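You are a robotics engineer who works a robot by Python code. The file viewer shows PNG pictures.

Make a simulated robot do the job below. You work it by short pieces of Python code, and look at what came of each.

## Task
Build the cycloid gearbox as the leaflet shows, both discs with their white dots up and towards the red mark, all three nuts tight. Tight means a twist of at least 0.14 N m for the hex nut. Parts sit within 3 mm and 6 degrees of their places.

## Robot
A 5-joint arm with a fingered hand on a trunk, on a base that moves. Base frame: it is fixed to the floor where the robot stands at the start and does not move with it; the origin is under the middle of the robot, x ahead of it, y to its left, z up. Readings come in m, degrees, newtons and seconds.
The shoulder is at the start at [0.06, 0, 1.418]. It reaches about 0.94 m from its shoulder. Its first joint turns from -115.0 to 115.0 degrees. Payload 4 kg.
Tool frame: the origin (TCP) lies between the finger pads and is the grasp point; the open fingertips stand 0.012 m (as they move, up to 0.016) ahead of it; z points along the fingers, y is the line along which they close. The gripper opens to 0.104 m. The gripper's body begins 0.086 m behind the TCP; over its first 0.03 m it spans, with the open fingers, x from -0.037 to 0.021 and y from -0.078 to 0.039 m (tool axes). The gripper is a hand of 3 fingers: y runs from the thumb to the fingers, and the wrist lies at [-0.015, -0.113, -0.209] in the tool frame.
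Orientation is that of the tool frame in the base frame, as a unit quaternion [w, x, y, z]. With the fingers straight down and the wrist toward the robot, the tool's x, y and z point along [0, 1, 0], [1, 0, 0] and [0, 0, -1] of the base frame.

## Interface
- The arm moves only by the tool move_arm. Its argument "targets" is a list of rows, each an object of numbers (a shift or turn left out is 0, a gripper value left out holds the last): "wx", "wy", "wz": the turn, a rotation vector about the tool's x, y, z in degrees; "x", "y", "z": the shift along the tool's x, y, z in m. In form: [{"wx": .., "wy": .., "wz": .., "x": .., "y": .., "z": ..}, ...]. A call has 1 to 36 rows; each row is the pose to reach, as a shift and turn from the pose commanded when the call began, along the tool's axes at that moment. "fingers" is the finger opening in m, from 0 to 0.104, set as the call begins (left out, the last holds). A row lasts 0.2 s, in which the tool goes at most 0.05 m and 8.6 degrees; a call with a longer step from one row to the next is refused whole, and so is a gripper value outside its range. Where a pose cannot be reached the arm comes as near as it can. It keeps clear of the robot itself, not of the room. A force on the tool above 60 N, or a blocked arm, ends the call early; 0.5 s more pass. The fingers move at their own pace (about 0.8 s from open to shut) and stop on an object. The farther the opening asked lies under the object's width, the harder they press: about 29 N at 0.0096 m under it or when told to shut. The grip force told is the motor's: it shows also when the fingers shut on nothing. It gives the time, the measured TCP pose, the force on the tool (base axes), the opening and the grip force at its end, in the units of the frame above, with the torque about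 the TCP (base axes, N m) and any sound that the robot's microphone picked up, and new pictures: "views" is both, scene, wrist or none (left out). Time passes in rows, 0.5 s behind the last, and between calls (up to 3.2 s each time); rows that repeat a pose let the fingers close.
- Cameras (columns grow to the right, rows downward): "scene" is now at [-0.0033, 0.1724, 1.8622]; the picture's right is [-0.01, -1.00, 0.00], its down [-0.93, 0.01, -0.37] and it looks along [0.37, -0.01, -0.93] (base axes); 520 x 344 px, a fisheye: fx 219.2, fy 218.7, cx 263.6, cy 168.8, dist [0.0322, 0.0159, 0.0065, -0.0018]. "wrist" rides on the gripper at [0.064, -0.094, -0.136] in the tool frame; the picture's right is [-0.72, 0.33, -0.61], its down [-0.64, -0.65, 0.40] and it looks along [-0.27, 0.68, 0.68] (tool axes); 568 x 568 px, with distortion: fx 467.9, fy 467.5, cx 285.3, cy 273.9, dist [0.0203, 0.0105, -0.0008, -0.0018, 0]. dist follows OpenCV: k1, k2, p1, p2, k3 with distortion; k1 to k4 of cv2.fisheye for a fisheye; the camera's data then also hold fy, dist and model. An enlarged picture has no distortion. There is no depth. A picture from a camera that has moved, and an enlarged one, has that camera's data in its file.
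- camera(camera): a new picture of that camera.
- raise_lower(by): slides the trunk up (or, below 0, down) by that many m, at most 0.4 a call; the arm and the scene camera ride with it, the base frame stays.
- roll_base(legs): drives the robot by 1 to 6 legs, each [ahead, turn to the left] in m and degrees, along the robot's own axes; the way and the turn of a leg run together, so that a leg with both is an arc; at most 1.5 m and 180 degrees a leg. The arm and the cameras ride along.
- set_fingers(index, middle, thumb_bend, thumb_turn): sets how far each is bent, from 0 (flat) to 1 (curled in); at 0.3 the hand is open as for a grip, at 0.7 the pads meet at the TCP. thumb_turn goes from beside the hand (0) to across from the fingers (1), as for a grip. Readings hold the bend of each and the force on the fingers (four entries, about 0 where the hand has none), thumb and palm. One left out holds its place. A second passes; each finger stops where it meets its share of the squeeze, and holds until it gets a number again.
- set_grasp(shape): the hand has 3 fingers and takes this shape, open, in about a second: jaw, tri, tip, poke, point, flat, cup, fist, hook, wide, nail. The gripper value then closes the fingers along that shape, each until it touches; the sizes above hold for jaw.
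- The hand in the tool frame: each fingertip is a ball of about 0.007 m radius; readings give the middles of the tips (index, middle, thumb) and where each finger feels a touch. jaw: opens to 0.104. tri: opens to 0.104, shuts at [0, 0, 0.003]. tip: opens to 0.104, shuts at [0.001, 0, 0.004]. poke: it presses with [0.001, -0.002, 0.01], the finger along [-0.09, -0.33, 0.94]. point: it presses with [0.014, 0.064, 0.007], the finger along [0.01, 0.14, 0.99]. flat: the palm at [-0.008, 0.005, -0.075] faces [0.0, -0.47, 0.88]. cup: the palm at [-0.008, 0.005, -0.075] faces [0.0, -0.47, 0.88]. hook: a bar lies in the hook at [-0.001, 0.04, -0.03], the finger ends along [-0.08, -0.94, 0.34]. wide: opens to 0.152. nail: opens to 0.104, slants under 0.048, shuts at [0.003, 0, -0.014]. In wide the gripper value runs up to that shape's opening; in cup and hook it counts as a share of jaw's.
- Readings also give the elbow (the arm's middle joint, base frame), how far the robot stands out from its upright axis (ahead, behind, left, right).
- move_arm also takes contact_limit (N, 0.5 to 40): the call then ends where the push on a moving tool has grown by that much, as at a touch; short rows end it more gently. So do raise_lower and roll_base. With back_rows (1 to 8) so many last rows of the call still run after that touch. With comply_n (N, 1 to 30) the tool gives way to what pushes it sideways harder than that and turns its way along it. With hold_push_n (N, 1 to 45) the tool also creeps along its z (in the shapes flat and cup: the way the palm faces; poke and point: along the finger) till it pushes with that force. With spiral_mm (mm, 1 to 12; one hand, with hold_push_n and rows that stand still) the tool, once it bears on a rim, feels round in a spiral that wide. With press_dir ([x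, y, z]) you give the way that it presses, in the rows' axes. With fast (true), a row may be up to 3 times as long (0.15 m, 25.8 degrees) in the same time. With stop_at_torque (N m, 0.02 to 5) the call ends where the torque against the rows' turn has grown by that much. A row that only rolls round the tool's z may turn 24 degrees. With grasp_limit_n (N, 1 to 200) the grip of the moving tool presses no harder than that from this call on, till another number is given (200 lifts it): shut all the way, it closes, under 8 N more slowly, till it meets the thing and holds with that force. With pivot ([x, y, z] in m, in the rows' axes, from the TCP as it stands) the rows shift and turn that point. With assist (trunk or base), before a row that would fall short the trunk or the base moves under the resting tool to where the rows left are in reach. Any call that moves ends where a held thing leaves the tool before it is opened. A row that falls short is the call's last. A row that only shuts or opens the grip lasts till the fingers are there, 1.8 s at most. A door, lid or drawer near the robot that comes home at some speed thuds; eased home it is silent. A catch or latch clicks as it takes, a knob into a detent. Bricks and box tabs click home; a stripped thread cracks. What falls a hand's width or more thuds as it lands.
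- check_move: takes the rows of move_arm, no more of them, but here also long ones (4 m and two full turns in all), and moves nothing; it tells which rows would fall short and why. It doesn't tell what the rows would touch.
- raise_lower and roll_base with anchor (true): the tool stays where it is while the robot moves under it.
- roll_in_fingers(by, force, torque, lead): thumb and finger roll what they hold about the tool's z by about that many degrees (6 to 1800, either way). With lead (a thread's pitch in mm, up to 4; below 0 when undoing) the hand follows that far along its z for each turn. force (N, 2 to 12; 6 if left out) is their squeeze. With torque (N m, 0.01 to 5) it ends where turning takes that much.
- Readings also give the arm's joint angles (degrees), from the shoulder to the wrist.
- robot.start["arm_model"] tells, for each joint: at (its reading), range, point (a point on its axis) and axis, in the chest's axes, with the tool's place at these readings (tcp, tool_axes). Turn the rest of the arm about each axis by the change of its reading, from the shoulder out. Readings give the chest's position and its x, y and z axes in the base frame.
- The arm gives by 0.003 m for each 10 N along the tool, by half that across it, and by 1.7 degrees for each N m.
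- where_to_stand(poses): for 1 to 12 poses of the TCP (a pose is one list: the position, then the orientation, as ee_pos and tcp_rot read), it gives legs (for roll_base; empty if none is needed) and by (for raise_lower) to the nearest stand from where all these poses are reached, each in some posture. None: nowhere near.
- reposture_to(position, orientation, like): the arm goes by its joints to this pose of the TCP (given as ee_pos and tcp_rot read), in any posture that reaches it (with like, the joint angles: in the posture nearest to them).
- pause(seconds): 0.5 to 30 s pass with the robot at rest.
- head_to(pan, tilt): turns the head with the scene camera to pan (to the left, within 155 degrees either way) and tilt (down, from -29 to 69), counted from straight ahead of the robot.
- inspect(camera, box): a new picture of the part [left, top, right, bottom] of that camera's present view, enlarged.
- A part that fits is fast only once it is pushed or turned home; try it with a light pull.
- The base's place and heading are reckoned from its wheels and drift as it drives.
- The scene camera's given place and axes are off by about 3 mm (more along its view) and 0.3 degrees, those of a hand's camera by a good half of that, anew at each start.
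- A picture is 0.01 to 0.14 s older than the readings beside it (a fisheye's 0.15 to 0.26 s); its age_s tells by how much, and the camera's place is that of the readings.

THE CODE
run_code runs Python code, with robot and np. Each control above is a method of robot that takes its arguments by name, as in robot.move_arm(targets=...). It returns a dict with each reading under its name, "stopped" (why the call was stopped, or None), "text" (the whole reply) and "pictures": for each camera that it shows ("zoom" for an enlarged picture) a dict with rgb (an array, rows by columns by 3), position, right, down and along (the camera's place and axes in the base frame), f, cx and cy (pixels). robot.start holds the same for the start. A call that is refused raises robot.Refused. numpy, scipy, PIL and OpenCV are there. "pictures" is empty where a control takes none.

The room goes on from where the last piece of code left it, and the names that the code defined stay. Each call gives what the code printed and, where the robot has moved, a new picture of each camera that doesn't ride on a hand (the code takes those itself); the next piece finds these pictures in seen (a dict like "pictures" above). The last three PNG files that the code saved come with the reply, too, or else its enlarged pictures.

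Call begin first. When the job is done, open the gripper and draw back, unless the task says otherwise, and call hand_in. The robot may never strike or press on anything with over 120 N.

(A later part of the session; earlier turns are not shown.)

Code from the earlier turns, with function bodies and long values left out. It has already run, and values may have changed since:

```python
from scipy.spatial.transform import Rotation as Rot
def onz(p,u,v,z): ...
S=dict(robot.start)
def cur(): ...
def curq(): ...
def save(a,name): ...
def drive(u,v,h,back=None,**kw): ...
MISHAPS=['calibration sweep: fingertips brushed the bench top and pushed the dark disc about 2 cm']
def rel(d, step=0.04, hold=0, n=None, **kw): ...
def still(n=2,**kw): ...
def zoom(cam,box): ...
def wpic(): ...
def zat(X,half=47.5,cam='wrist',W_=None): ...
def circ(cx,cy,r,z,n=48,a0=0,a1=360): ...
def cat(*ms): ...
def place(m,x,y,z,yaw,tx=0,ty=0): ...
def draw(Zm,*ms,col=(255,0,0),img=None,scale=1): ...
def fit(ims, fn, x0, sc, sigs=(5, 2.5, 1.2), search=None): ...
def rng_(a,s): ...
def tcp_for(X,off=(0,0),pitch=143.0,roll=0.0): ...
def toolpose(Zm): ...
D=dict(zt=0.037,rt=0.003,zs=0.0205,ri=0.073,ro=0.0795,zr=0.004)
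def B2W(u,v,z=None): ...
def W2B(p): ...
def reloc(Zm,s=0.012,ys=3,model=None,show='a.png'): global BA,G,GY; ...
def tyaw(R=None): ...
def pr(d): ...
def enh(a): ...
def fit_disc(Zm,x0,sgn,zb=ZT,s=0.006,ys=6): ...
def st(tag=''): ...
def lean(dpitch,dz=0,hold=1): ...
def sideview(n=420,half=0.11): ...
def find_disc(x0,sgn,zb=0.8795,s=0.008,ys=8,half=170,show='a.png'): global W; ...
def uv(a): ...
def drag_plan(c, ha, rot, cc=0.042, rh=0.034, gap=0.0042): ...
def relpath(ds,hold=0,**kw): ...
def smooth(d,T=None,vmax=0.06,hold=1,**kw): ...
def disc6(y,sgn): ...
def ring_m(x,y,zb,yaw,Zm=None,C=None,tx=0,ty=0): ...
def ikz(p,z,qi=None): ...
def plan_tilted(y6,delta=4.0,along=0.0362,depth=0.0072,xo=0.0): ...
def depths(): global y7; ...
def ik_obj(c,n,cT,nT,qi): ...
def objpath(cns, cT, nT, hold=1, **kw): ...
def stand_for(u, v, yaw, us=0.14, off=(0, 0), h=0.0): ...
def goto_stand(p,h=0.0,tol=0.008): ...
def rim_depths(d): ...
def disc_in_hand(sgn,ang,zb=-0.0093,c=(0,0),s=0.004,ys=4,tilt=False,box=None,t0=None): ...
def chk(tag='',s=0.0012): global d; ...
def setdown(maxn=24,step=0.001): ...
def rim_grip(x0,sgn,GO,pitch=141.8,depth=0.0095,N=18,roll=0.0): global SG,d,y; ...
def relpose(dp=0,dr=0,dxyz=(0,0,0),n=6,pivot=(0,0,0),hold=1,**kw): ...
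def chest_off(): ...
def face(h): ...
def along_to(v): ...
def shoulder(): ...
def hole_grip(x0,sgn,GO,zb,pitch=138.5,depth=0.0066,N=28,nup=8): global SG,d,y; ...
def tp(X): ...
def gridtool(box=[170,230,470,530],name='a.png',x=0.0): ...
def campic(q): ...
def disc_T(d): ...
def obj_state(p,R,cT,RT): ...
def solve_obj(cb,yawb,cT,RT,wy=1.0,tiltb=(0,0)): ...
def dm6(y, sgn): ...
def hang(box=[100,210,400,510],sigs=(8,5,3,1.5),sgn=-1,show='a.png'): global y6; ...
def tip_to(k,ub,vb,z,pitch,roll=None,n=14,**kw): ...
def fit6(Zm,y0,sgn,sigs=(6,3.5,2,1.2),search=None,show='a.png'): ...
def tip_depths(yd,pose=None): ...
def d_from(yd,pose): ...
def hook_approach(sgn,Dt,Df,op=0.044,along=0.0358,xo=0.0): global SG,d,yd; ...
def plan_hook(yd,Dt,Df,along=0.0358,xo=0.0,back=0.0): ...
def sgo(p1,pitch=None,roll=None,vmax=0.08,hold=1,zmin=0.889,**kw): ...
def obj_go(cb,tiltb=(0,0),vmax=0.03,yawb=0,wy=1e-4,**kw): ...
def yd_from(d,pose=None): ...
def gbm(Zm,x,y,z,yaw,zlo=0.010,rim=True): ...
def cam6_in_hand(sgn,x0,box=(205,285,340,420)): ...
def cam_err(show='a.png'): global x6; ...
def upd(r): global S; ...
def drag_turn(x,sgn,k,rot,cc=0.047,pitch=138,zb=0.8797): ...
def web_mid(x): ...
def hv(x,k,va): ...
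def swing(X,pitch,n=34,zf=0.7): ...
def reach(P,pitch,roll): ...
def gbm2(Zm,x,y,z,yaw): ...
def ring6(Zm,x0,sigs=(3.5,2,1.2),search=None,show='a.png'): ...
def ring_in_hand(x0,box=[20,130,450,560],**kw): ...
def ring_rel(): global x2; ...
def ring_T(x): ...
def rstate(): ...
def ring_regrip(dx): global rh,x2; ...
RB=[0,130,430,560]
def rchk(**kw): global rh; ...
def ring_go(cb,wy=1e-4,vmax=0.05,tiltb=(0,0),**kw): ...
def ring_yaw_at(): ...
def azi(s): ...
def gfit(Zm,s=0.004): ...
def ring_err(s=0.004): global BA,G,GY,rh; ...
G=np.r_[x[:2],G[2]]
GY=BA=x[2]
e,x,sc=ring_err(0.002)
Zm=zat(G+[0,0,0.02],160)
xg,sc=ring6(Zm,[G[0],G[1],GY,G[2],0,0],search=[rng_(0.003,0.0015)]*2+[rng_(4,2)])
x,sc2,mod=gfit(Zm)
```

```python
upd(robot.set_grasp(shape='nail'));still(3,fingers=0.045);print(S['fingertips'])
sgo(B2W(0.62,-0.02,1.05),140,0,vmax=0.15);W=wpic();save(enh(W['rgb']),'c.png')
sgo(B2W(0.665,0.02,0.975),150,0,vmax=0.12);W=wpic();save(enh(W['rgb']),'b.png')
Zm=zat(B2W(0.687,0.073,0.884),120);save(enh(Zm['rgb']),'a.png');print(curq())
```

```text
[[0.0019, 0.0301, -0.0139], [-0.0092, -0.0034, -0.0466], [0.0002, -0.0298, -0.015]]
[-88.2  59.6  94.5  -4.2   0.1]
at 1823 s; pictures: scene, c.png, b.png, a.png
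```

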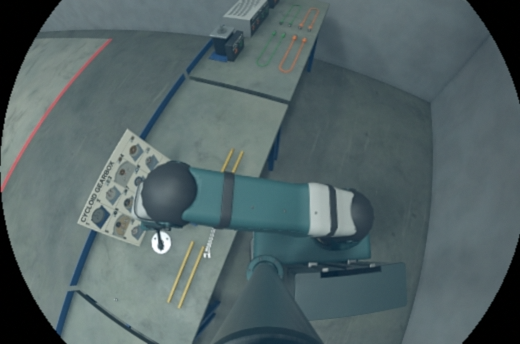

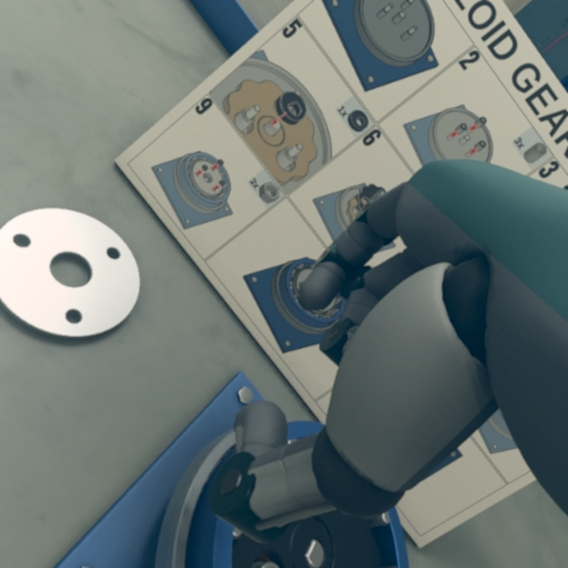

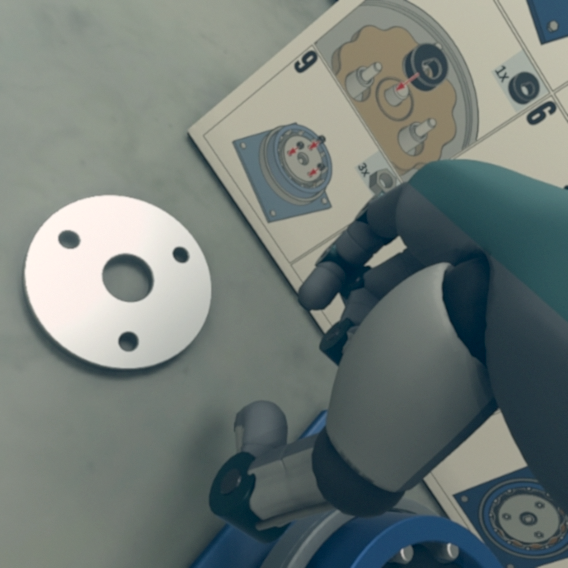

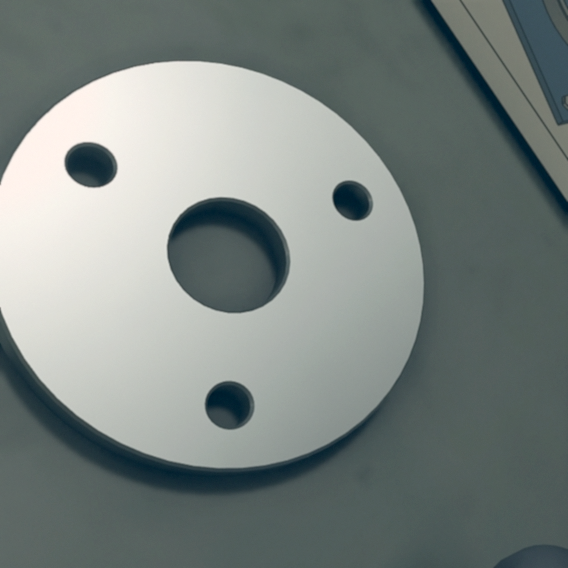

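```python
Z1=zoom('wrist',[10,170,240,400]);c=onz(W,127,277,0.885);hs=[onz(W,*p,0.885) for p in [(69,239),(181,255),(128,341)]]
print(W2B(c),[(round(np.linalg.norm(h-c),4),round(np.degrees(np.arctan2(*(h-c)[[1,0]]))-GY,1)) for h in hs])
sgo(B2W(0.60,0.06,0.94),125,0,vmax=0.08);W=wpic();Z2=zat(c,125)
CV=dict(ro=0.0475,rc=0.013,rh=0.005,h=0.005)
def cover_m(x,y,zt,yaw,C=None,tx=0,ty=0):
    C=C or CV;ms=[circ(0,0,C['ro'],0,120),circ(0,0,C['rc'],0,48)]+[circ(*(0.034*uv(a)),C['rh'],0,24) for a in (0,120,240)]
    return place(cat(*ms),x,y,zt,yaw,tx,ty)
a0=np.degrees(np.arctan2(*(hs[1]-c)[[1,0]]))
x,sc=fit([Z1,Z2],lambda x:cover_m(x[0],x[1],x[2],x[3],dict(ro=x[4],rc=x[5],rh=x[6])),[c[0],c[1],0.885,a0,0.0475,0.013,0.005],[5e-4,5e-4,5e-4,1,3e-4,3e-4,2e-4],sigs=(5,3,1.8,1.0))
print(W2B(x[:3]),x[3]-GY,x[4:],sc);xv=x.copy()
save(np.hstack([draw(Z,cover_m(x[0],x[1],x[2],x[3],dict(ro=x[4],rc=x[5],rh=x[6])),img=enh(Z['rgb'])) for Z in (Z1,Z2)]),'a.png')
Z3=zat(c-np.r_[uv(GY)*0.03,0],45);save(enh(Z3['rgb']),'b.png')
```

```text
[0.6796 0.0856 0.885 ] [(np.float64(0.0336), np.float64(113.4)), (np.float64(0.0351), np.float64(-7.0)), (np.float64(0.0343), np.float64(-124.6))]
[0.6798 0.0848 0.8861] -5.7731753364465455 [0.0476 0.0136 0.0051] 0.3413105708917625
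at 1827 s; pictures: scene, a.png, b.png
```

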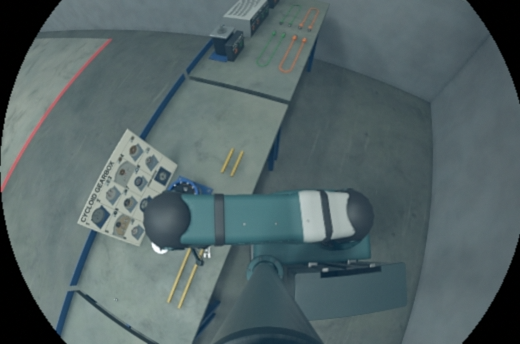

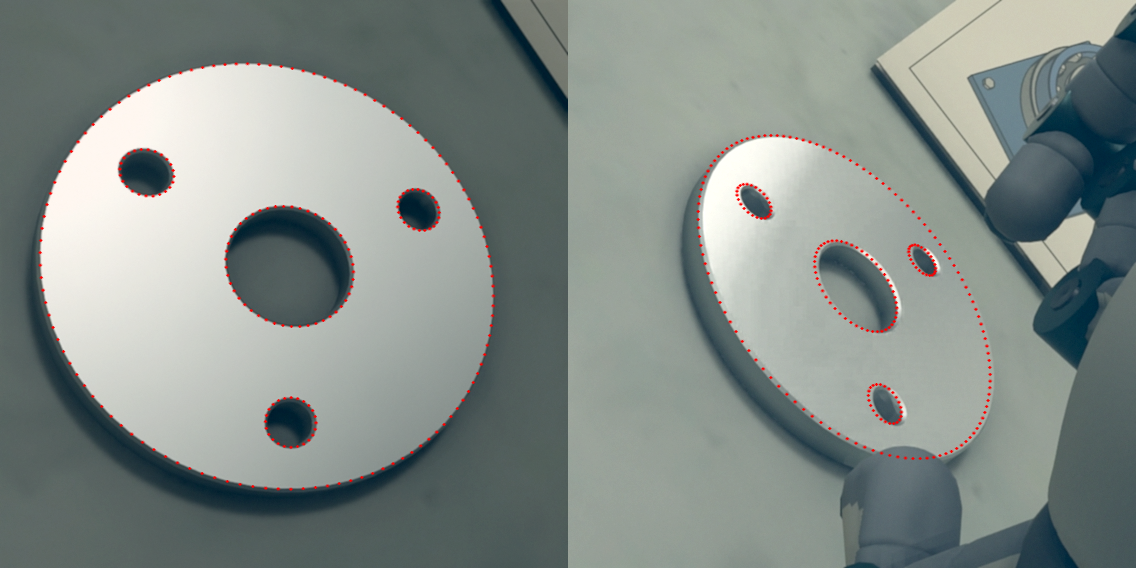

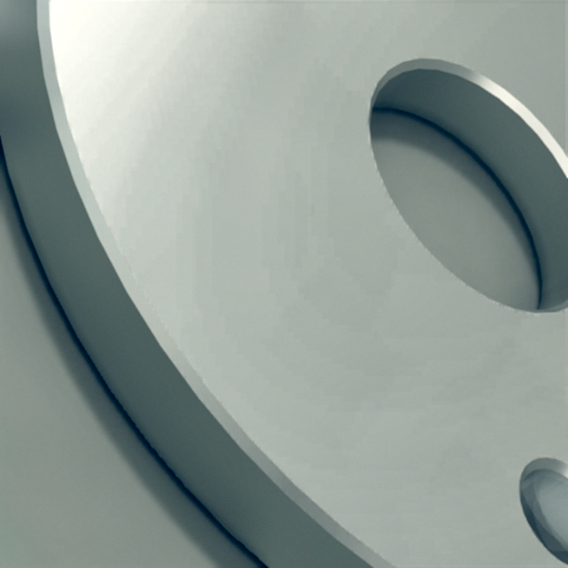

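```python
CV=dict(ro=0.0475,rc=0.0136,rh=0.0051,h=0.006)
sgo(B2W(0.58,0.0,1.03),143,0,vmax=0.12);upd(robot.set_grasp(shape='jaw'))
drive(0.06,0.04,-50,True);print(shoulder())
sgo(B2W(0.585,-0.16,1.04),152,0,vmax=0.15)
def reloc2(s=0.012,show='b.png'):
    global W,G,GY,BA
    W=wpic();Zm=zat(G+[0,0,0.02],160)
    reloc(Zm,s=s,model=lambda x:cat(ring_m(x[0],x[1],x[2],x[3]-0.3),*[circ(*(np.array(x[:2])+0.034*uv(a+x[3])),D['rt'],x[2]+D['zt'],40) for a in (30,150,270)]),show=show)
reloc2()
sgo(B2W(0.66,0.055,0.975),145,0,vmax=0.12)
def find_cover(x0,zt=0.8859,s=0.008,ys=6,show='a.png',half=150):
    global W
    W=wpic();Zm=zat([*x0[:2],zt],half)
    x,sc=fit(Zm,lambda x:cover_m(x[0],x[1],zt,x[2]),x0,[5e-4,5e-4,1],search=[rng_(s,0.0015)]*2+[rng_(ys,3)],sigs=(3.5,2,1.1))
    print('cover',W2B(x[:2]),'holes %.1f sc %.2f'%((x[2]-GY)%120,sc))
    if show: save(draw(Zm,cover_m(x[0],x[1],zt,x[2]),img=enh(Zm['rgb'])),show)
    return x,sc
xv,sc=find_cover([*B2W(0.68,0.085),GY-5.8])
```

```text
legs [[0.0, -11.329], [-0.165, 0.0], [0.0, 31.038]]
base [  0.0632   0.0487 -50.7083] None
[0.1024 0.002  1.3599]
reloc [0.2759 1.129 ] -0.2506884938115128 0.28269598797956114
cover [0.6778 0.0839] holes 114.4 sc 0.41
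at 1844 s; pictures: scene, b.png, a.png
```

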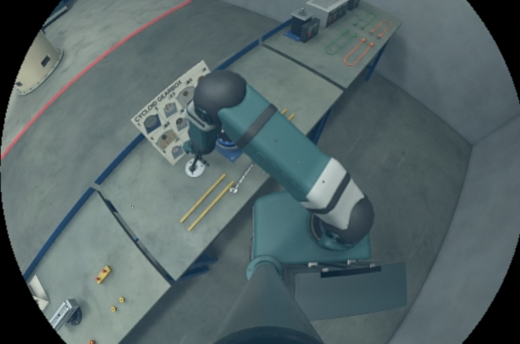

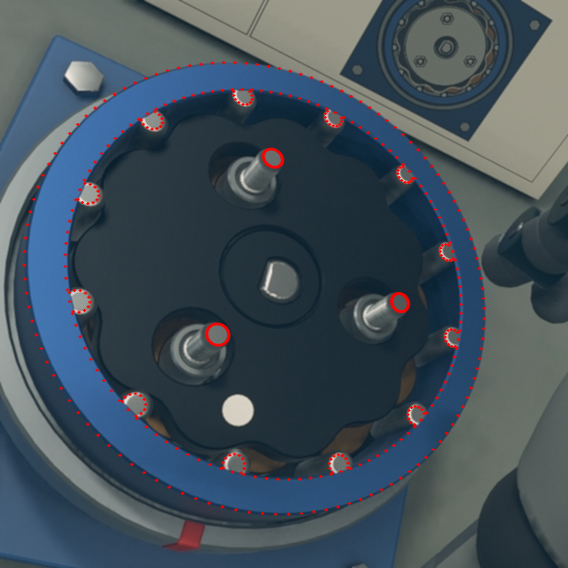

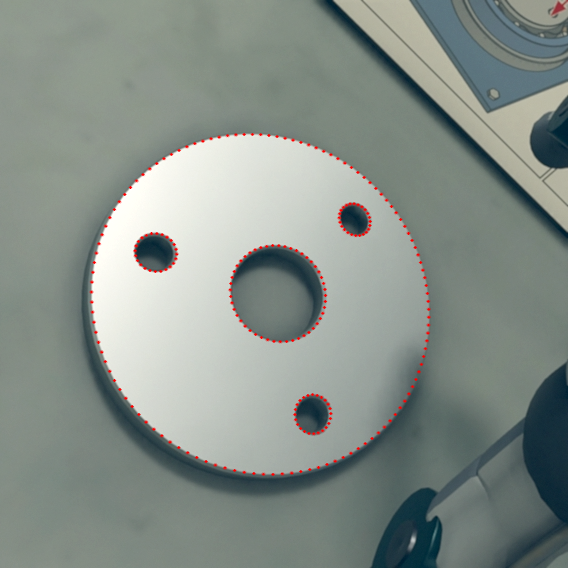

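```python
upd(robot.set_grasp(shape='nail'));still(5,fingers=0.036);print(S['fingertips'],S['bend'])
gridtool([190,230,450,490],'a.png')
upd(robot.set_grasp(shape='jaw'));still(3,fingers=0.104);print(S['fingertips'],S['bend'])
```

```text
[[0.0009, 0.0253, -0.0136], [-0.0081, -0.004, -0.0463], [0.0016, -0.0247, -0.0146]] [0.67, 0.93, 0.48, 1.0]
[[0.0052, 0.0588, 0.0022], [-0.0111, 0.0599, 0.0036], [0.0002, -0.0588, 0.002]] [0.31, 0.3, 0.34, 0.97]
at 1849 s; pictures: scene, a.png
```

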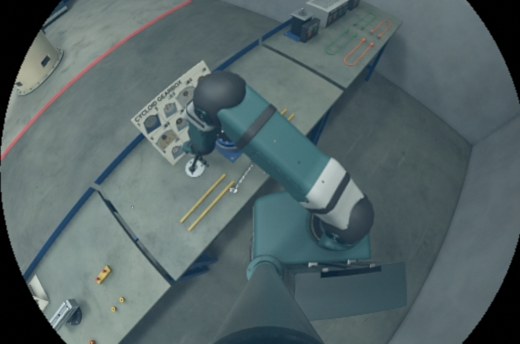

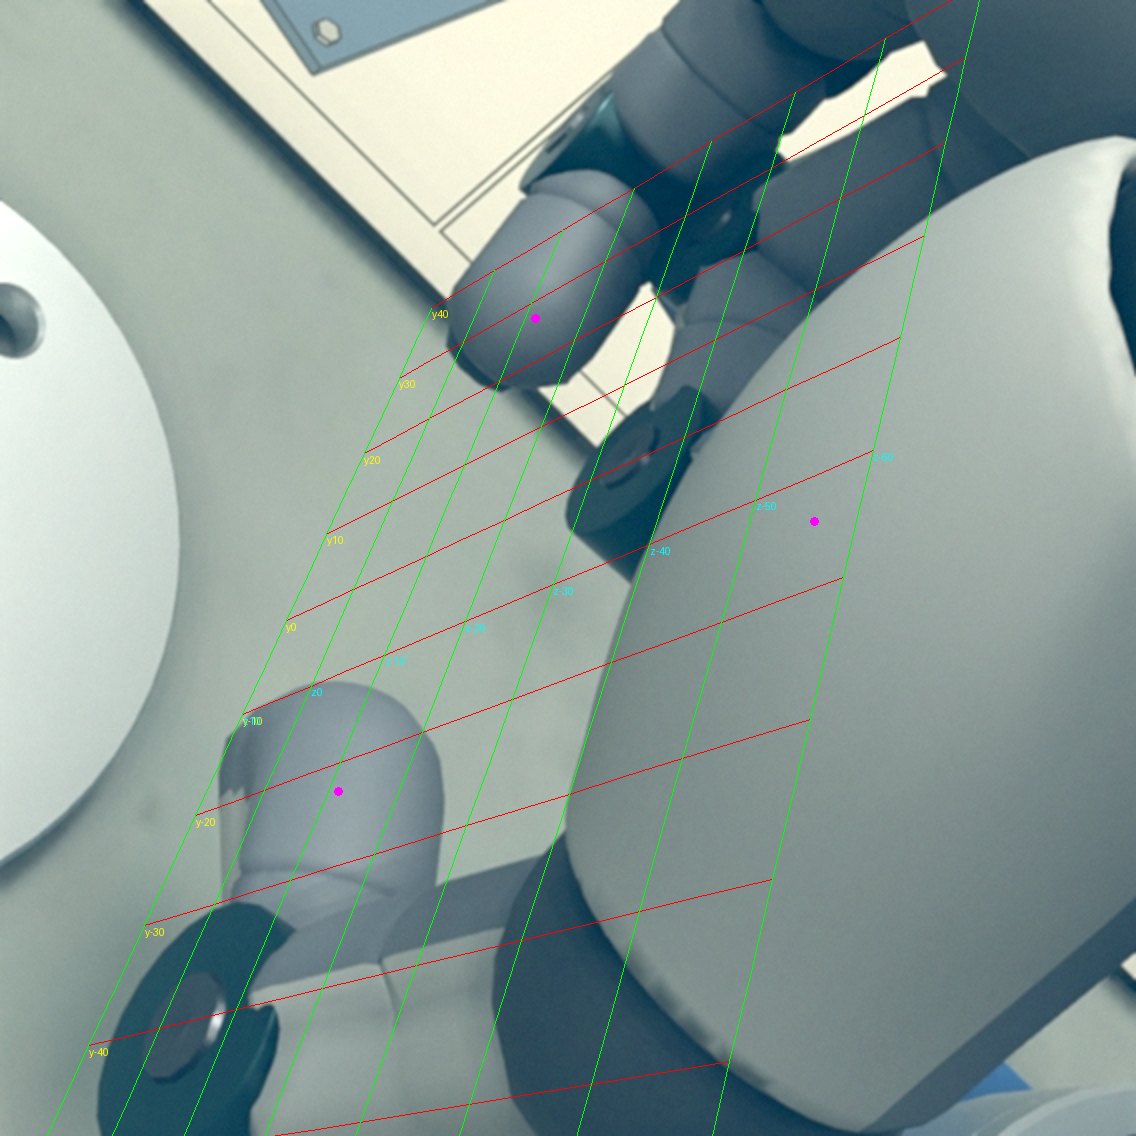

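```python
def cover_rel(off,zt=0.8859,box=[20,130,450,560],s=0.003):
    global xv
    Zm=zoom('wrist',box);pt,Rt=toolpose(Zm)
    x,sc=fit(Zm,lambda x:cover_m(x[0],x[1],x[3],x[2]),[*xv[:3],zt],[5e-4,5e-4,0.5,5e-4],search=[rng_(s,0.0015)]*2+[rng_(2,1)],sigs=(3.5,2,1.2));xv=x[:3]
    m=pt+Rt@np.array(off);e=np.r_[x[:2]-m[:2],x[3]-m[2]];print('sc %.2f'%sc,'e tool',np.round(Rt.T@np.r_[e[:2],0]*1000,2),'depth %.1f'%(e[2]*1000),'holes rel %.1f'%((x[2]-tyaw(Rt))%120))
    save(draw(Zm,cover_m(x[0],x[1],x[3],x[2]),img=enh(Zm['rgb'])),'a.png');assert sc>0.1;return e
offc=(-0.0005,0.0003,0.0028)
sgo(tcp_for([*xv[:2],0.905],offc,142.8),142.8,0,vmax=0.05)
e=cover_rel(offc);rel([e[0],e[1],0]);r=rel([0,0,e[2]-0.002],step=0.0015,contact_limit=3.5);st()
still(8,hold_push_n=10);st('push');e=cover_rel(offc)
still(12,fingers=0.0,grasp_limit_n=14,hold_push_n=10);st('shut')
for i in range(6):
    r=rel([0,0,0.0015],hold=2);st('up')
    if S['opening']<0.085: break
Zm=zoom('wrist',[20,130,450,560]);save(enh(Zm['rgb']),'a.png')
```

```text
sc 0.23 e tool [-0.76  1.33  0.  ] depth -18.7 holes rel 107.6
STOP stopped in row 14: the force on the tool changed by as much as was asked; the commanded pose now lies on the row's line, as far along as the tool got
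 z 0.8922 mF None op 0.0959 gf 0.0 ff [0.0, 0.9, 0.0, 0.0, 0.0] touch [None, [-0.0093, 0.0623, 0.0109], None] tips [[0.0052, 0.0588, 0.0022], [0.0002, -0.0588, 0.002]]
push z 0.89 mF [-2.16, -0.38, 8.84] op 0.0953 gf 0.0 ff [0.0, 9.0, 0.1, 0.0, 1.0] touch [None, [-0.0105, 0.0622, 0.0108], [0.0003, -0.0597, 0.0077]] tips [[0.0052, 0.0588, 0.0022], [-0.0003, -0.0606, 0.0008]]
sc 0.21 e tool [-0.17 -0.53 -0.01] depth -1.5 holes rel 107.1
shut z 0.8908 mF [-0.08, 0.37, 10.11] op 0.0884 gf 13.6 ff [11.5, 8.1, 0.0, 0.0, 16.3] touch [[0.0065, 0.0458, 0.004], [-0.0094, 0.0566, 0.0112], [0.0016, -0.0509, 0.0034]] tips [[0.0063, 0.0506, 0.0049], [0.0, -0.0537, 0.0032]]
up z 0.8911 mF [0.79, 1.15, 6.15] op 0.088 gf 14.2 ff [12.1, 6.9, 0.0, 0.0, 14.5] touch [[0.0066, 0.047, 0.0036], [-0.0092, 0.0553, 0.0117], [0.0009, -0.0491, 0.0036]] tips [[0.0054, 0.051, 0.0025], [0.0, -0.0537, 0.0032]]
up z 0.8913 mF [0.94, 1.43, 3.37] op 0.0873 gf 13.8 ff [12.0, 5.8, 0.1, 0.0, 13.9] touch [[0.0061, 0.0469, 0.0047], [-0.0089, 0.0537, 0.0121], [0.0008, -0.0478, 0.0035]] tips [[0.0054, 0.051, 0.0025], [0.0, -0.0537, 0.0032]]
up z 0.8909 mF [1.75, 0.44, 1.97] op 0.0873 gf 14.0 ff [12.3, 4.9, 0.0, 0.0, 13.8] touch [[0.0066, 0.0465, 0.0037], [-0.0086, 0.053, 0.0103], [0.0007, -0.0486, 0.0034]] tips [[0.0054, 0.051, 0.0025], [0.0007, -0.052, 0.0037]]
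up z 0.8912 mF [0.8, 0.46, 0.34] op 0.0873 gf 14.4 ff [12.2, 3.1, 0.1, 0.0, 13.6] touch [[0.0054, 0.0474, 0.0039], [-0.0086, 0.0502, 0.0087], [0.0009, -0.047, 0.0032]] tips [[0.0056, 0.051, 0.0037], [0.0007, -0.052, 0.0037]]
up z 0.8914 mF [0.6, 0.4, -2.26] op 0.0873 gf 13.9 ff [11.8, 2.1, 0.1, 0.0, 13.5] touch [[0.0062, 0.0462, 0.0047], [-0.009, 0.0473, 0.0063], [0.0007, -0.0484, 0.003]] tips [[0.0056, 0.051, 0.0037], [0.0002, -0.0531, 0.0027]]
up z 0.8968 mF [-1.22, -0.7, 2.82] op 0.0853 gf 14.3 ff [12.0, 1.7, 0.0, 0.1, 12.0] touch [[0.0037, 0.0479, 0.0097], [-0.01, 0.0492, 0.009], [0.0006, -0.0435, 0.0038]] tips [[0.0056, 0.0468, 0.0039], [0.0016, -0.0501, 0.0029]]
at 1869 s; pictures: scene, a.png
```

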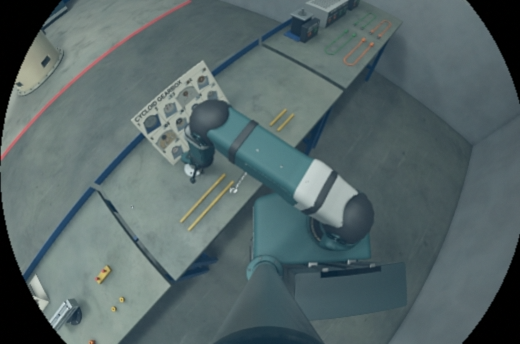

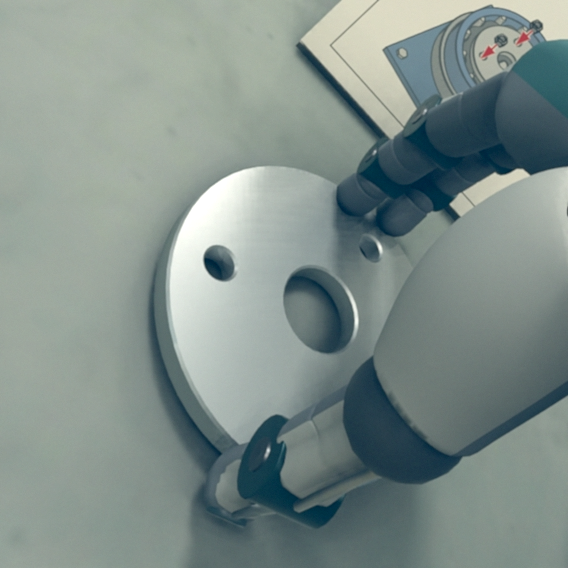

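```python
def cover6(Zm,x0,sigs=(6,3.5,2,1.2),search=None,show='a.png'):
    f_=lambda x:cover_m(x[0],x[1],x[3],x[2],None,x[4],x[5])
    x,sc=fit(Zm,f_,x0,[5e-4,5e-4,0.5,5e-4,0.7,0.7],sigs=sigs,search=search)
    if show: save(draw(Zm,f_(x),img=enh(Zm['rgb'])),show)
    return x,sc
def cover_now(x0,box=[20,130,450,560],**kw):
    Zm=zoom('wrist',box);x,sc=cover6(Zm,x0,**kw);n=Rot.from_rotvec(np.radians([x[4],x[5],0])).as_matrix()[:,2];p,R=toolpose(Zm)
    print('sc %.2f'%sc,'top',W2B([x[0],x[1],x[3]]),'holes %.1f'%((x[2]-GY)%120),'tilt(u,v)',np.round(np.degrees([n[:2]@uv(GY),n[:2]@uv(GY+90)]),1),'depths',np.round([-(p+R@np.array(f)-x[[0,1,3]])@n*1e3 for f in S['fingertips']],1));return x
cv=cover_now([xv[0],xv[1],xv[2],0.889,-2,4],sigs=(9,6,3.5,2,1.2));still(2);st()
```

```text
sc 0.21 top [0.6838 0.0843 0.8869] holes 113.2 tilt(u,v) [ 2.8 -0.1] depths [-8.2 -8.7 -2.6]
 z 0.8966 mF [-1.76, -0.39, 4.78] op 0.084 gf 14.2 ff [12.3, 2.9, 0.1, 0.0, 12.8] touch [[0.0026, 0.049, 0.0101], [-0.0104, 0.0497, 0.0083], [0.0021, -0.0438, 0.0027]] tips [[0.0056, 0.0468, 0.0039], [0.0008, -0.0488, 0.003]]
at 1869 s; pictures: scene, a.png
```

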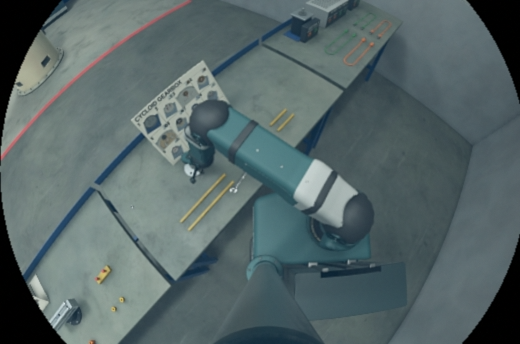

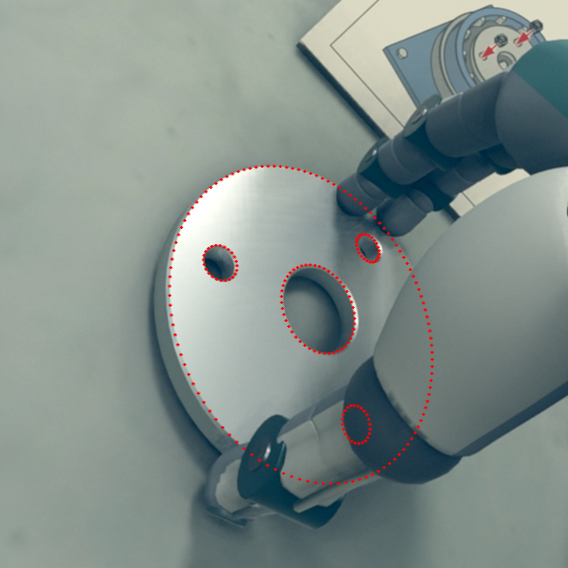

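```python
f=np.array(S['fingertips'][0]);f[0]=0
for i in range(3):
    r=relpose(dp=2.2,n=5,pivot=f,hold=2);st();cv=cover_now(cv)
    if S['opening']<0.07: break
```

```text
z 0.8985 mF [-0.28, 0.92, 4.21] op 0.0839 gf 14.1 ff [12.6, 3.7, 0.1, 0.0, 11.4] touch [[0.0025, 0.0495, 0.0097], [-0.0108, 0.0483, 0.0092], [0.0002, -0.0435, 0.0028]] tips [[0.0056, 0.0468, 0.0039], [0.0002, -0.0489, 0.0024]]
sc 0.21 top [0.6845 0.0843 0.8884] holes 113.4 tilt(u,v) [ 5.1 -0. ] depths [-7.6 -8.2 -2.4]
 z 0.8999 mF [-0.11, 0.32, 4.68] op 0.0841 gf 14.3 ff [12.0, 4.0, 0.0, 0.0, 11.2] touch [[0.0018, 0.0492, 0.0104], [-0.0102, 0.049, 0.0102], [0.0003, -0.0442, 0.0025]] tips [[0.0057, 0.047, 0.0035], [-0.0004, -0.0487, 0.003]]
sc 0.20 top [0.6859 0.0842 0.8917] holes 114.1 tilt(u,v) [7.3 0.5] depths [-8.1 -8.4 -1.5]
 z 0.9022 mF [2.29, 0.72, 3.77] op 0.0846 gf 14.3 ff [13.2, 5.2, 0.0, 0.1, 10.1] touch [[0.0027, 0.0496, 0.0098], [-0.0101, 0.0501, 0.0105], [0.0003, -0.0432, 0.0039]] tips [[0.0057, 0.047, 0.0035], [-0.0004, -0.0487, 0.003]]
sc 0.19 top [0.6857 0.0842 0.8918] holes 113.7 tilt(u,v) [8.9 0.1] depths [-7.7 -7.3 -2.4]
at 1874 s; pictures: scene, a.png
```

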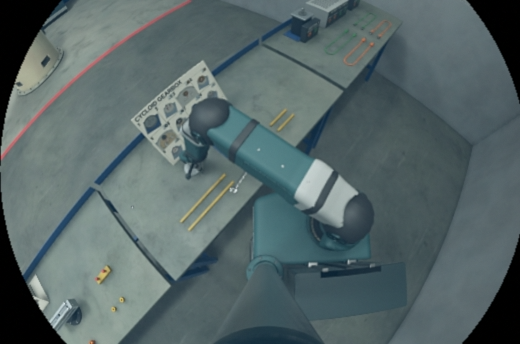

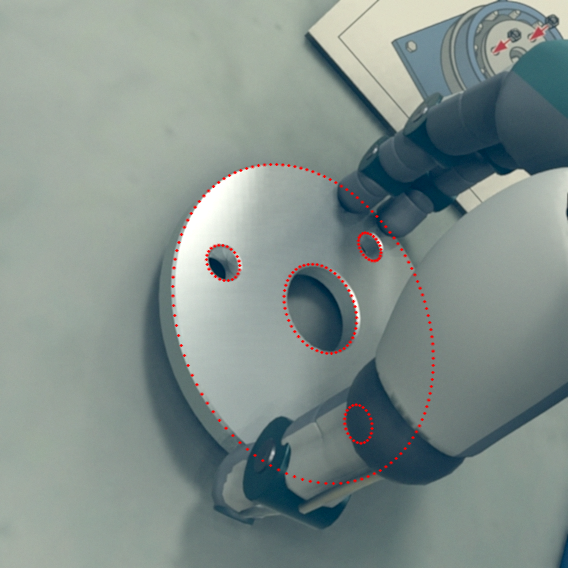

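```python
r=relpose(dp=2.2,n=5,pivot=f,hold=2);st();cv=cover_now(cv)
for k in range(3):
    dv=-0.04*uv(GY)+0.006*uv(GY+90);smooth([*dv,0],vmax=0.03,hold=2,contact_limit=8);st();cv[:2]+=dv;cv[2]+=1;cv=cover_now(cv,sigs=(9,6,3.5,2,1.2))
    if S['opening']<0.07 or np.hypot(cv[4],cv[5])<8: break
```

```text
z 0.9039 mF [1.81, 1.35, 4.45] op 0.0837 gf 13.4 ff [12.2, 5.3, 0.0, 0.1, 10.0] touch [[0.0032, 0.0501, 0.0104], [-0.0093, 0.0503, 0.0103], [0.0006, -0.0432, 0.0036]] tips [[0.0057, 0.047, 0.0035], [0.0009, -0.0489, 0.0025]]
sc 0.20 top [0.685  0.0848 0.8944] holes 113.2 tilt(u,v) [11.  1.] depths [-8.2 -8.7 -2.6]
 z 0.9055 mF [0.77, -2.09, 7.32] op 0.0837 gf 13.8 ff [10.2, 5.3, 0.0, 0.0, 9.9] touch [[0.0095, 0.0463, 0.0109], [-0.0081, 0.0547, 0.0117], [-0.0001, -0.04, 0.0041]] tips [[0.0059, 0.0428, 0.0037], [-0.0002, -0.0454, 0.004]]
sc 0.22 top [0.6481 0.0908 0.895 ] holes 114.4 tilt(u,v) [12.2  2.2] depths [ -9.3 -10.2  -1.2]
STOP stopped in row 6: the held thing left the tool; the commanded pose is now the measured one
 z 0.9045 mF None op 0.0414 gf 14.3 ff [0.0, 0.0, 0.0, 0.0, 0.0] touch None tips [[0.0059, 0.0229, 0.0035], [0.0016, -0.0207, 0.0029]]
sc 0.04 top [0.6076 0.1027 0.8858] holes 110.2 tilt(u,v) [11.1 -9.8] depths [-21.5 -25.4 -21.5]
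at 1880 s; pictures: scene, a.png
```

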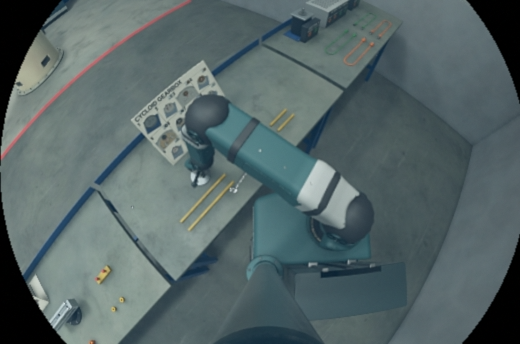

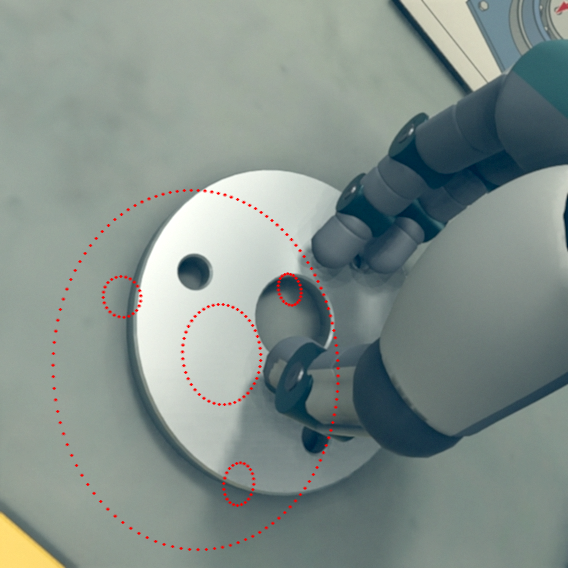

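```python
MISHAPS.append('cover slipped from a tilted hold; one edge fell about 2 cm onto the bench')
rel([0,0,0.05],step=0.01);upd(robot.set_grasp(shape='poke'))
sgo(B2W(0.61,0.065,0.975),145,0,vmax=0.1)
xv,sc=find_cover([*B2W(0.64,0.092),GY-5.8],s=0.018,ys=9);save(enh(W['rgb']),'b.png');print(S['fingertips'],shoulder())
```

```text
cover [0.6301 0.0929] holes 111.8 sc 0.42
[[0.0024, 0.0007, 0.0027], [-0.0093, -0.0038, -0.0474], [0.0058, -0.0027, -0.0411]] [ 0.1004 -0.002   1.3605]
at 1885 s; pictures: scene, a.png, b.png
```

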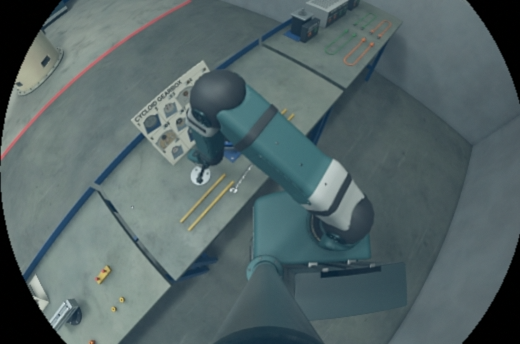

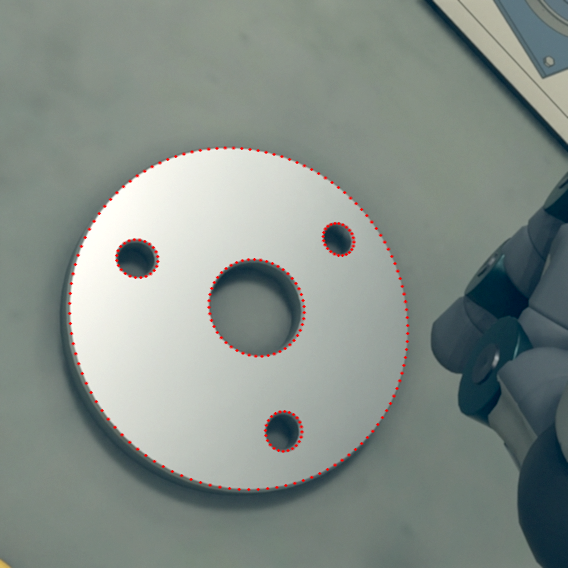

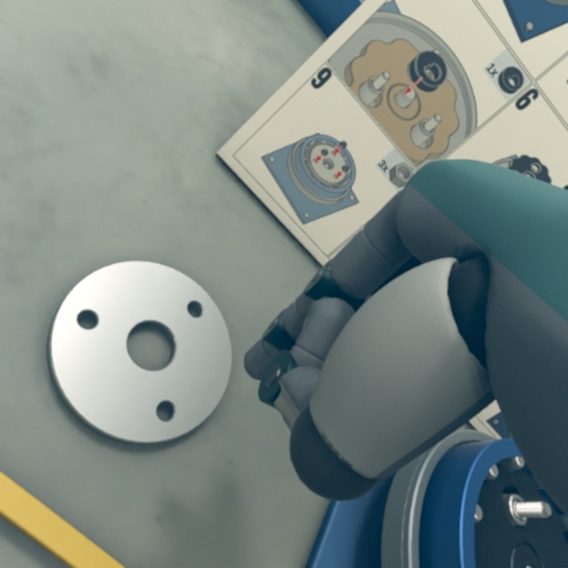

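```python
def cover_turn(ha,rot,cc=0.041,pitch=133):
    global xv
    ha=ha+GY;pts,cend=drag_plan(xv[:2],ha,rot,cc,gap=0.001);print('ends at',W2B(cend))
    tipc=np.array(S['fingertips'][0]);h0=xv[:2]+0.034*uv(ha)
    P=tcp_for([*h0,0.905],tipc,pitch);sgo(P,pitch,0,vmax=0.07)
    x_old=xv.copy();e=cover_rel(tipc);e[:2]+=0.034*uv(ha+xv[2]-x_old[2])
    rel([e[0],e[1],0]);r=rel([0,0,e[2]+0.002],step=0.0015,contact_limit=3.2);still(4,hold_push_n=3.5);st('on hole')
    h0=x_old[:2]+0.034*uv(ha)
    relpath([[*(p-h0),0] for p in pts],hold=1,hold_push_n=3.5);st('dragged')
    rel([0,0,0.03],step=0.006)
    sgo(np.r_[cend-0.02*uv(tyaw())-0.025*uv(tyaw()+90),0.975],145,0,vmax=0.1)
    xv,sc=find_cover(np.r_[cend,x_old[2]+rot],s=0.012,ys=18)
cover_turn(231.8,-50)
```

```text
ends at [0.6113 0.1302]
sc 0.31 e tool [23.83 24.52  4.44] depth -19.2 holes rel 106.0
STOP stopped in row 10: the force on the tool changed by as much as was asked; the commanded pose now lies on the row's line, as far along as the tool got
on hole z 0.8974 mF [-0.09, 0.11, 2.27] op 0.0 gf 0.1 ff [2.7, 0.1, 0.0, 0.0, 0.1] touch [[0.0046, 0.0036, 0.0114], None, None] tips [[0.0021, 0.0009, 0.0026], [0.0058, -0.0027, -0.0411]]
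dragged z 0.8906 mF None op 0.0 gf 0.1 ff [0.1, 0.0, 0.0, 0.0, 0.0] touch None tips [[0.0027, -0.0014, 0.003], [0.0058, -0.0027, -0.0411]]
cover [0.6241 0.1271] holes 52.2 sc 0.04
at 1899 s; pictures: scene, a.png
```

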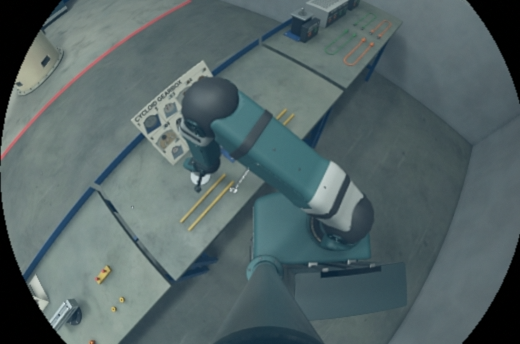

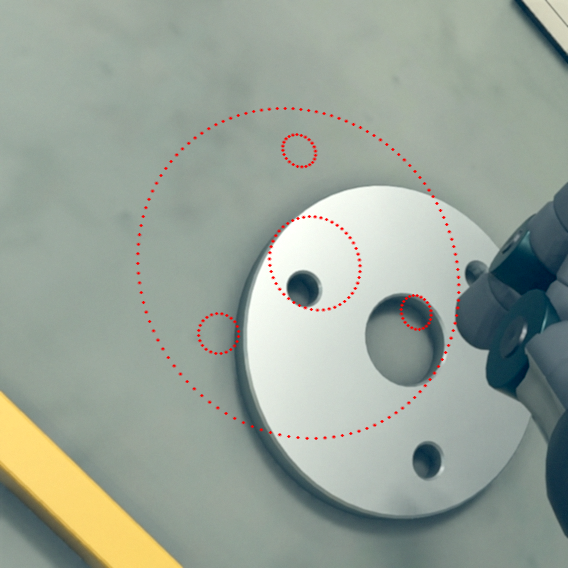

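```python
sgo(B2W(0.61,0.065,0.975),145,0,vmax=0.1)
xv,sc=find_cover([*B2W(0.63,0.093),GY-8],s=0.012,ys=12);assert sc>0.2
ha=xv[2]+240;pitch=128;tipc=np.array(S['fingertips'][0])+[0,0.002,0.006]
sgo(tcp_for([*(xv[:2]+0.034*uv(ha)),0.897],tipc,pitch),pitch,0,vmax=0.07)
x_old=xv.copy();e=cover_rel(tipc);e[:2]+=0.034*uv(ha+xv[2]-x_old[2]);print(e)
rel([e[0],e[1],0],hold=1);r=rel([0,0,e[2]-0.004],step=0.0015,contact_limit=3.2);still(4,hold_push_n=3.5);st('on hole');e=cover_rel(tipc);print(e[:2]+0.034*uv(xv[2]+240))
```

```text
cover [0.6309 0.0926] holes 111.8 sc 0.42
sc 0.30 e tool [26.25 23.61  6.17] depth -12.1 holes rel 105.9
[-0.0002  0.002  -0.0121]
STOP stopped in row 9: the force on the tool changed by as much as was asked; the commanded pose now lies on the row's line, as far along as the tool got
on hole z 0.8978 mF [0.22, 0.94, 2.66] op 0.0 gf 0.0 ff [3.0, 0.0, 0.1, 0.0, 0.0] touch [[0.0053, 0.0051, 0.0105], None, None] tips [[0.0025, 0.0011, 0.003], [0.0058, -0.0027, -0.0411]]
sc 0.27 e tool [24.26 22.19  5.85] depth -3.2 holes rel 105.9
[-0.0005 -0.0005]
at 1907 s; pictures: scene, a.png
```

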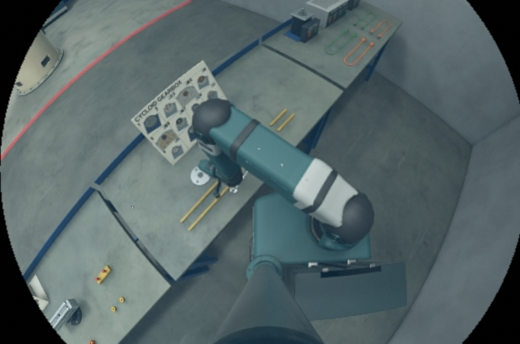

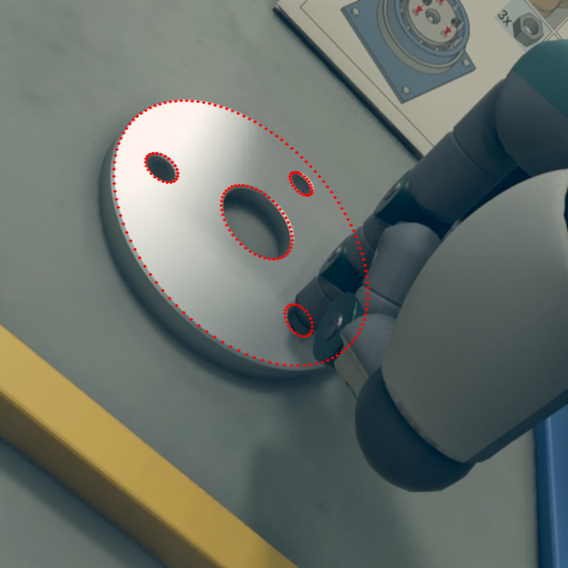

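```python
ha=xv[2]+240;pts,cend=drag_plan(xv[:2],ha,-50,0.041,gap=0.001);h0=xv[:2]+0.034*uv(ha);x_old=xv.copy()
still(4,hold_push_n=5)
relpath([[*(p-h0),0] for p in pts],hold=1,hold_push_n=5);st('dragged')
Zm=zoom('wrist',[20,130,450,560]);save(enh(Zm['rgb']),'b.png')
rel([0,0,0.03],step=0.006)
sgo(np.r_[cend-0.02*uv(tyaw())-0.04*uv(tyaw()+90),0.975],145,0,vmax=0.1)
xv,sc=find_cover(np.r_[cend,x_old[2]-50],s=0.012,ys=18)
```

```text
dragged z 0.8888 mF None op 0.0 gf 0.0 ff [5.4, 0.0, 0.0, 0.1, 0.0] touch [[0.0043, 0.0059, 0.0106], None, None] tips [[0.0018, 0.0018, 0.0048], [0.0058, -0.0027, -0.0411]]
cover [0.6112 0.1219] holes 80.0 sc 0.04
at 1916 s; pictures: scene, b.png, a.png
```

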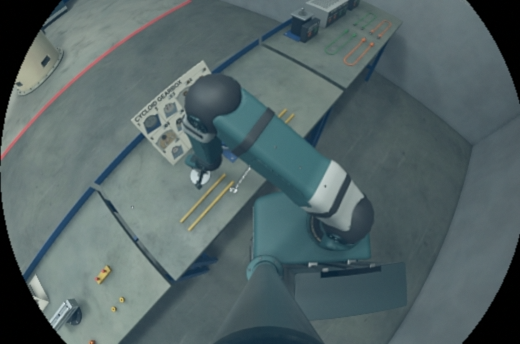

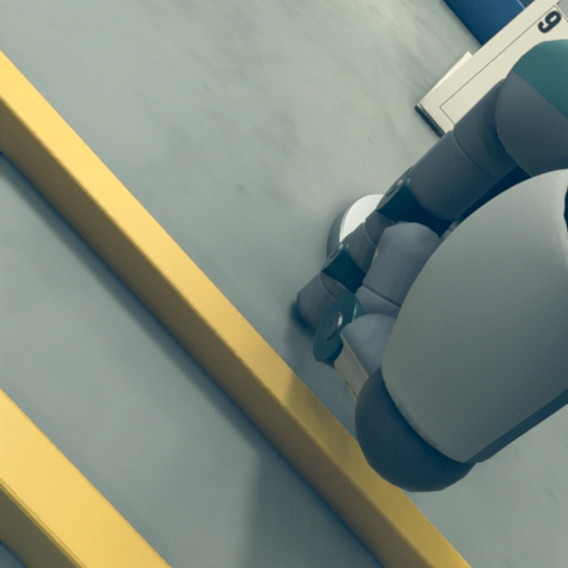

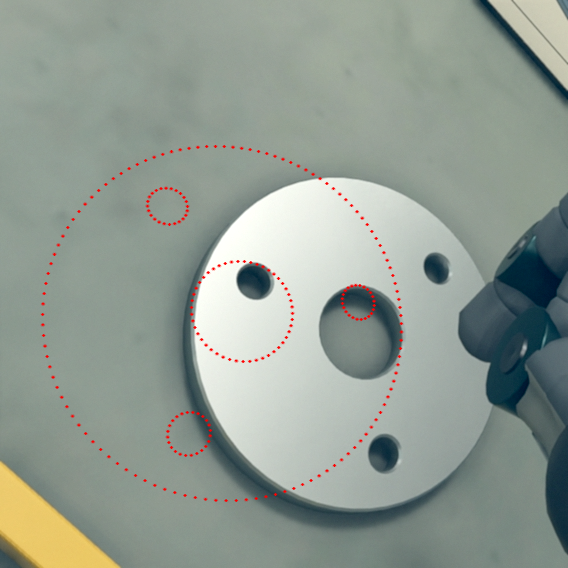

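```python
upd(robot.set_grasp(shape='tip'));still(2,fingers=0.104);print(S['fingertips'])
sgo(B2W(0.61,0.065,0.975),145,0,vmax=0.1)
xv,sc=find_cover([*B2W(0.63,0.093),GY-8],s=0.012,ys=12);assert sc>0.2
offc=(0.0,0.0,0.002)
sgo(tcp_for([*xv[:2],0.905],offc,142.8),142.8,0,vmax=0.05)
e=cover_rel(offc);rel([e[0],e[1],0]);r=rel([0,0,e[2]-0.002],step=0.0015,contact_limit=3.5);st()
rel([0,0,0.0005]);still(8,fingers=0.0,grasp_limit_n=4);st()
c_=W2B(xv[:2]);dv=B2W(0.6175,0.10)-xv[:2];smooth([*dv,0],vmax=0.02,contact_limit=6);st();xv[:2]+=dv
still(4,fingers=0.104);e=cover_rel(offc);print(W2B(xv[:2]))
W=wpic();save(enh(W['rgb']),'b.png')
```

```text
[[0.0, 0.057, 0.0027], [-0.0093, -0.0038, -0.0474], [-0.001, -0.06, 0.0008]]
cover [0.6318 0.0925] holes 111.0 sc 0.39
sc 0.24 e tool [-0.01  1.2  -0.  ] depth -19.2 holes rel 102.8
STOP stopped in row 15: the force on the tool changed by as much as was asked; the commanded pose now lies on the row's line, as far along as the tool got
 z 0.8886 mF None op 0.0978 gf 0.0 ff [0.8, 0.0, 0.0, 0.1, 0.6] touch [[-0.0003, 0.0589, 0.0085], None, [0.0, -0.0602, 0.0079]] tips [[-0.0005, 0.0597, 0.0021], [-0.001, -0.06, 0.0008]]
 z 0.8895 mF [-0.25, 0.07, 2.55] op 0.0873 gf 4.2 ff [5.7, 0.0, 0.0, 0.1, 5.9] touch [[0.001, 0.0503, 0.0059], None, [0.0013, -0.0497, 0.005]] tips [[0.0002, 0.053, 0.0027], [0.0001, -0.0529, 0.0022]]
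 z 0.8897 mF None op 0.0893 gf 4.6 ff [6.2, 0.0, 0.0, 0.1, 6.4] touch [[-0.0006, 0.049, 0.0029], None, [-0.0017, -0.0473, 0.0037]] tips [[0.0002, 0.053, 0.0027], [-0.0011, -0.0521, 0.0027]]
sc 0.23 e tool [-0.28  2.36 -0.02] depth -2.4 holes rel 102.3
[0.6191 0.101 ]
at 1941 s; pictures: scene, a.png, b.png
```

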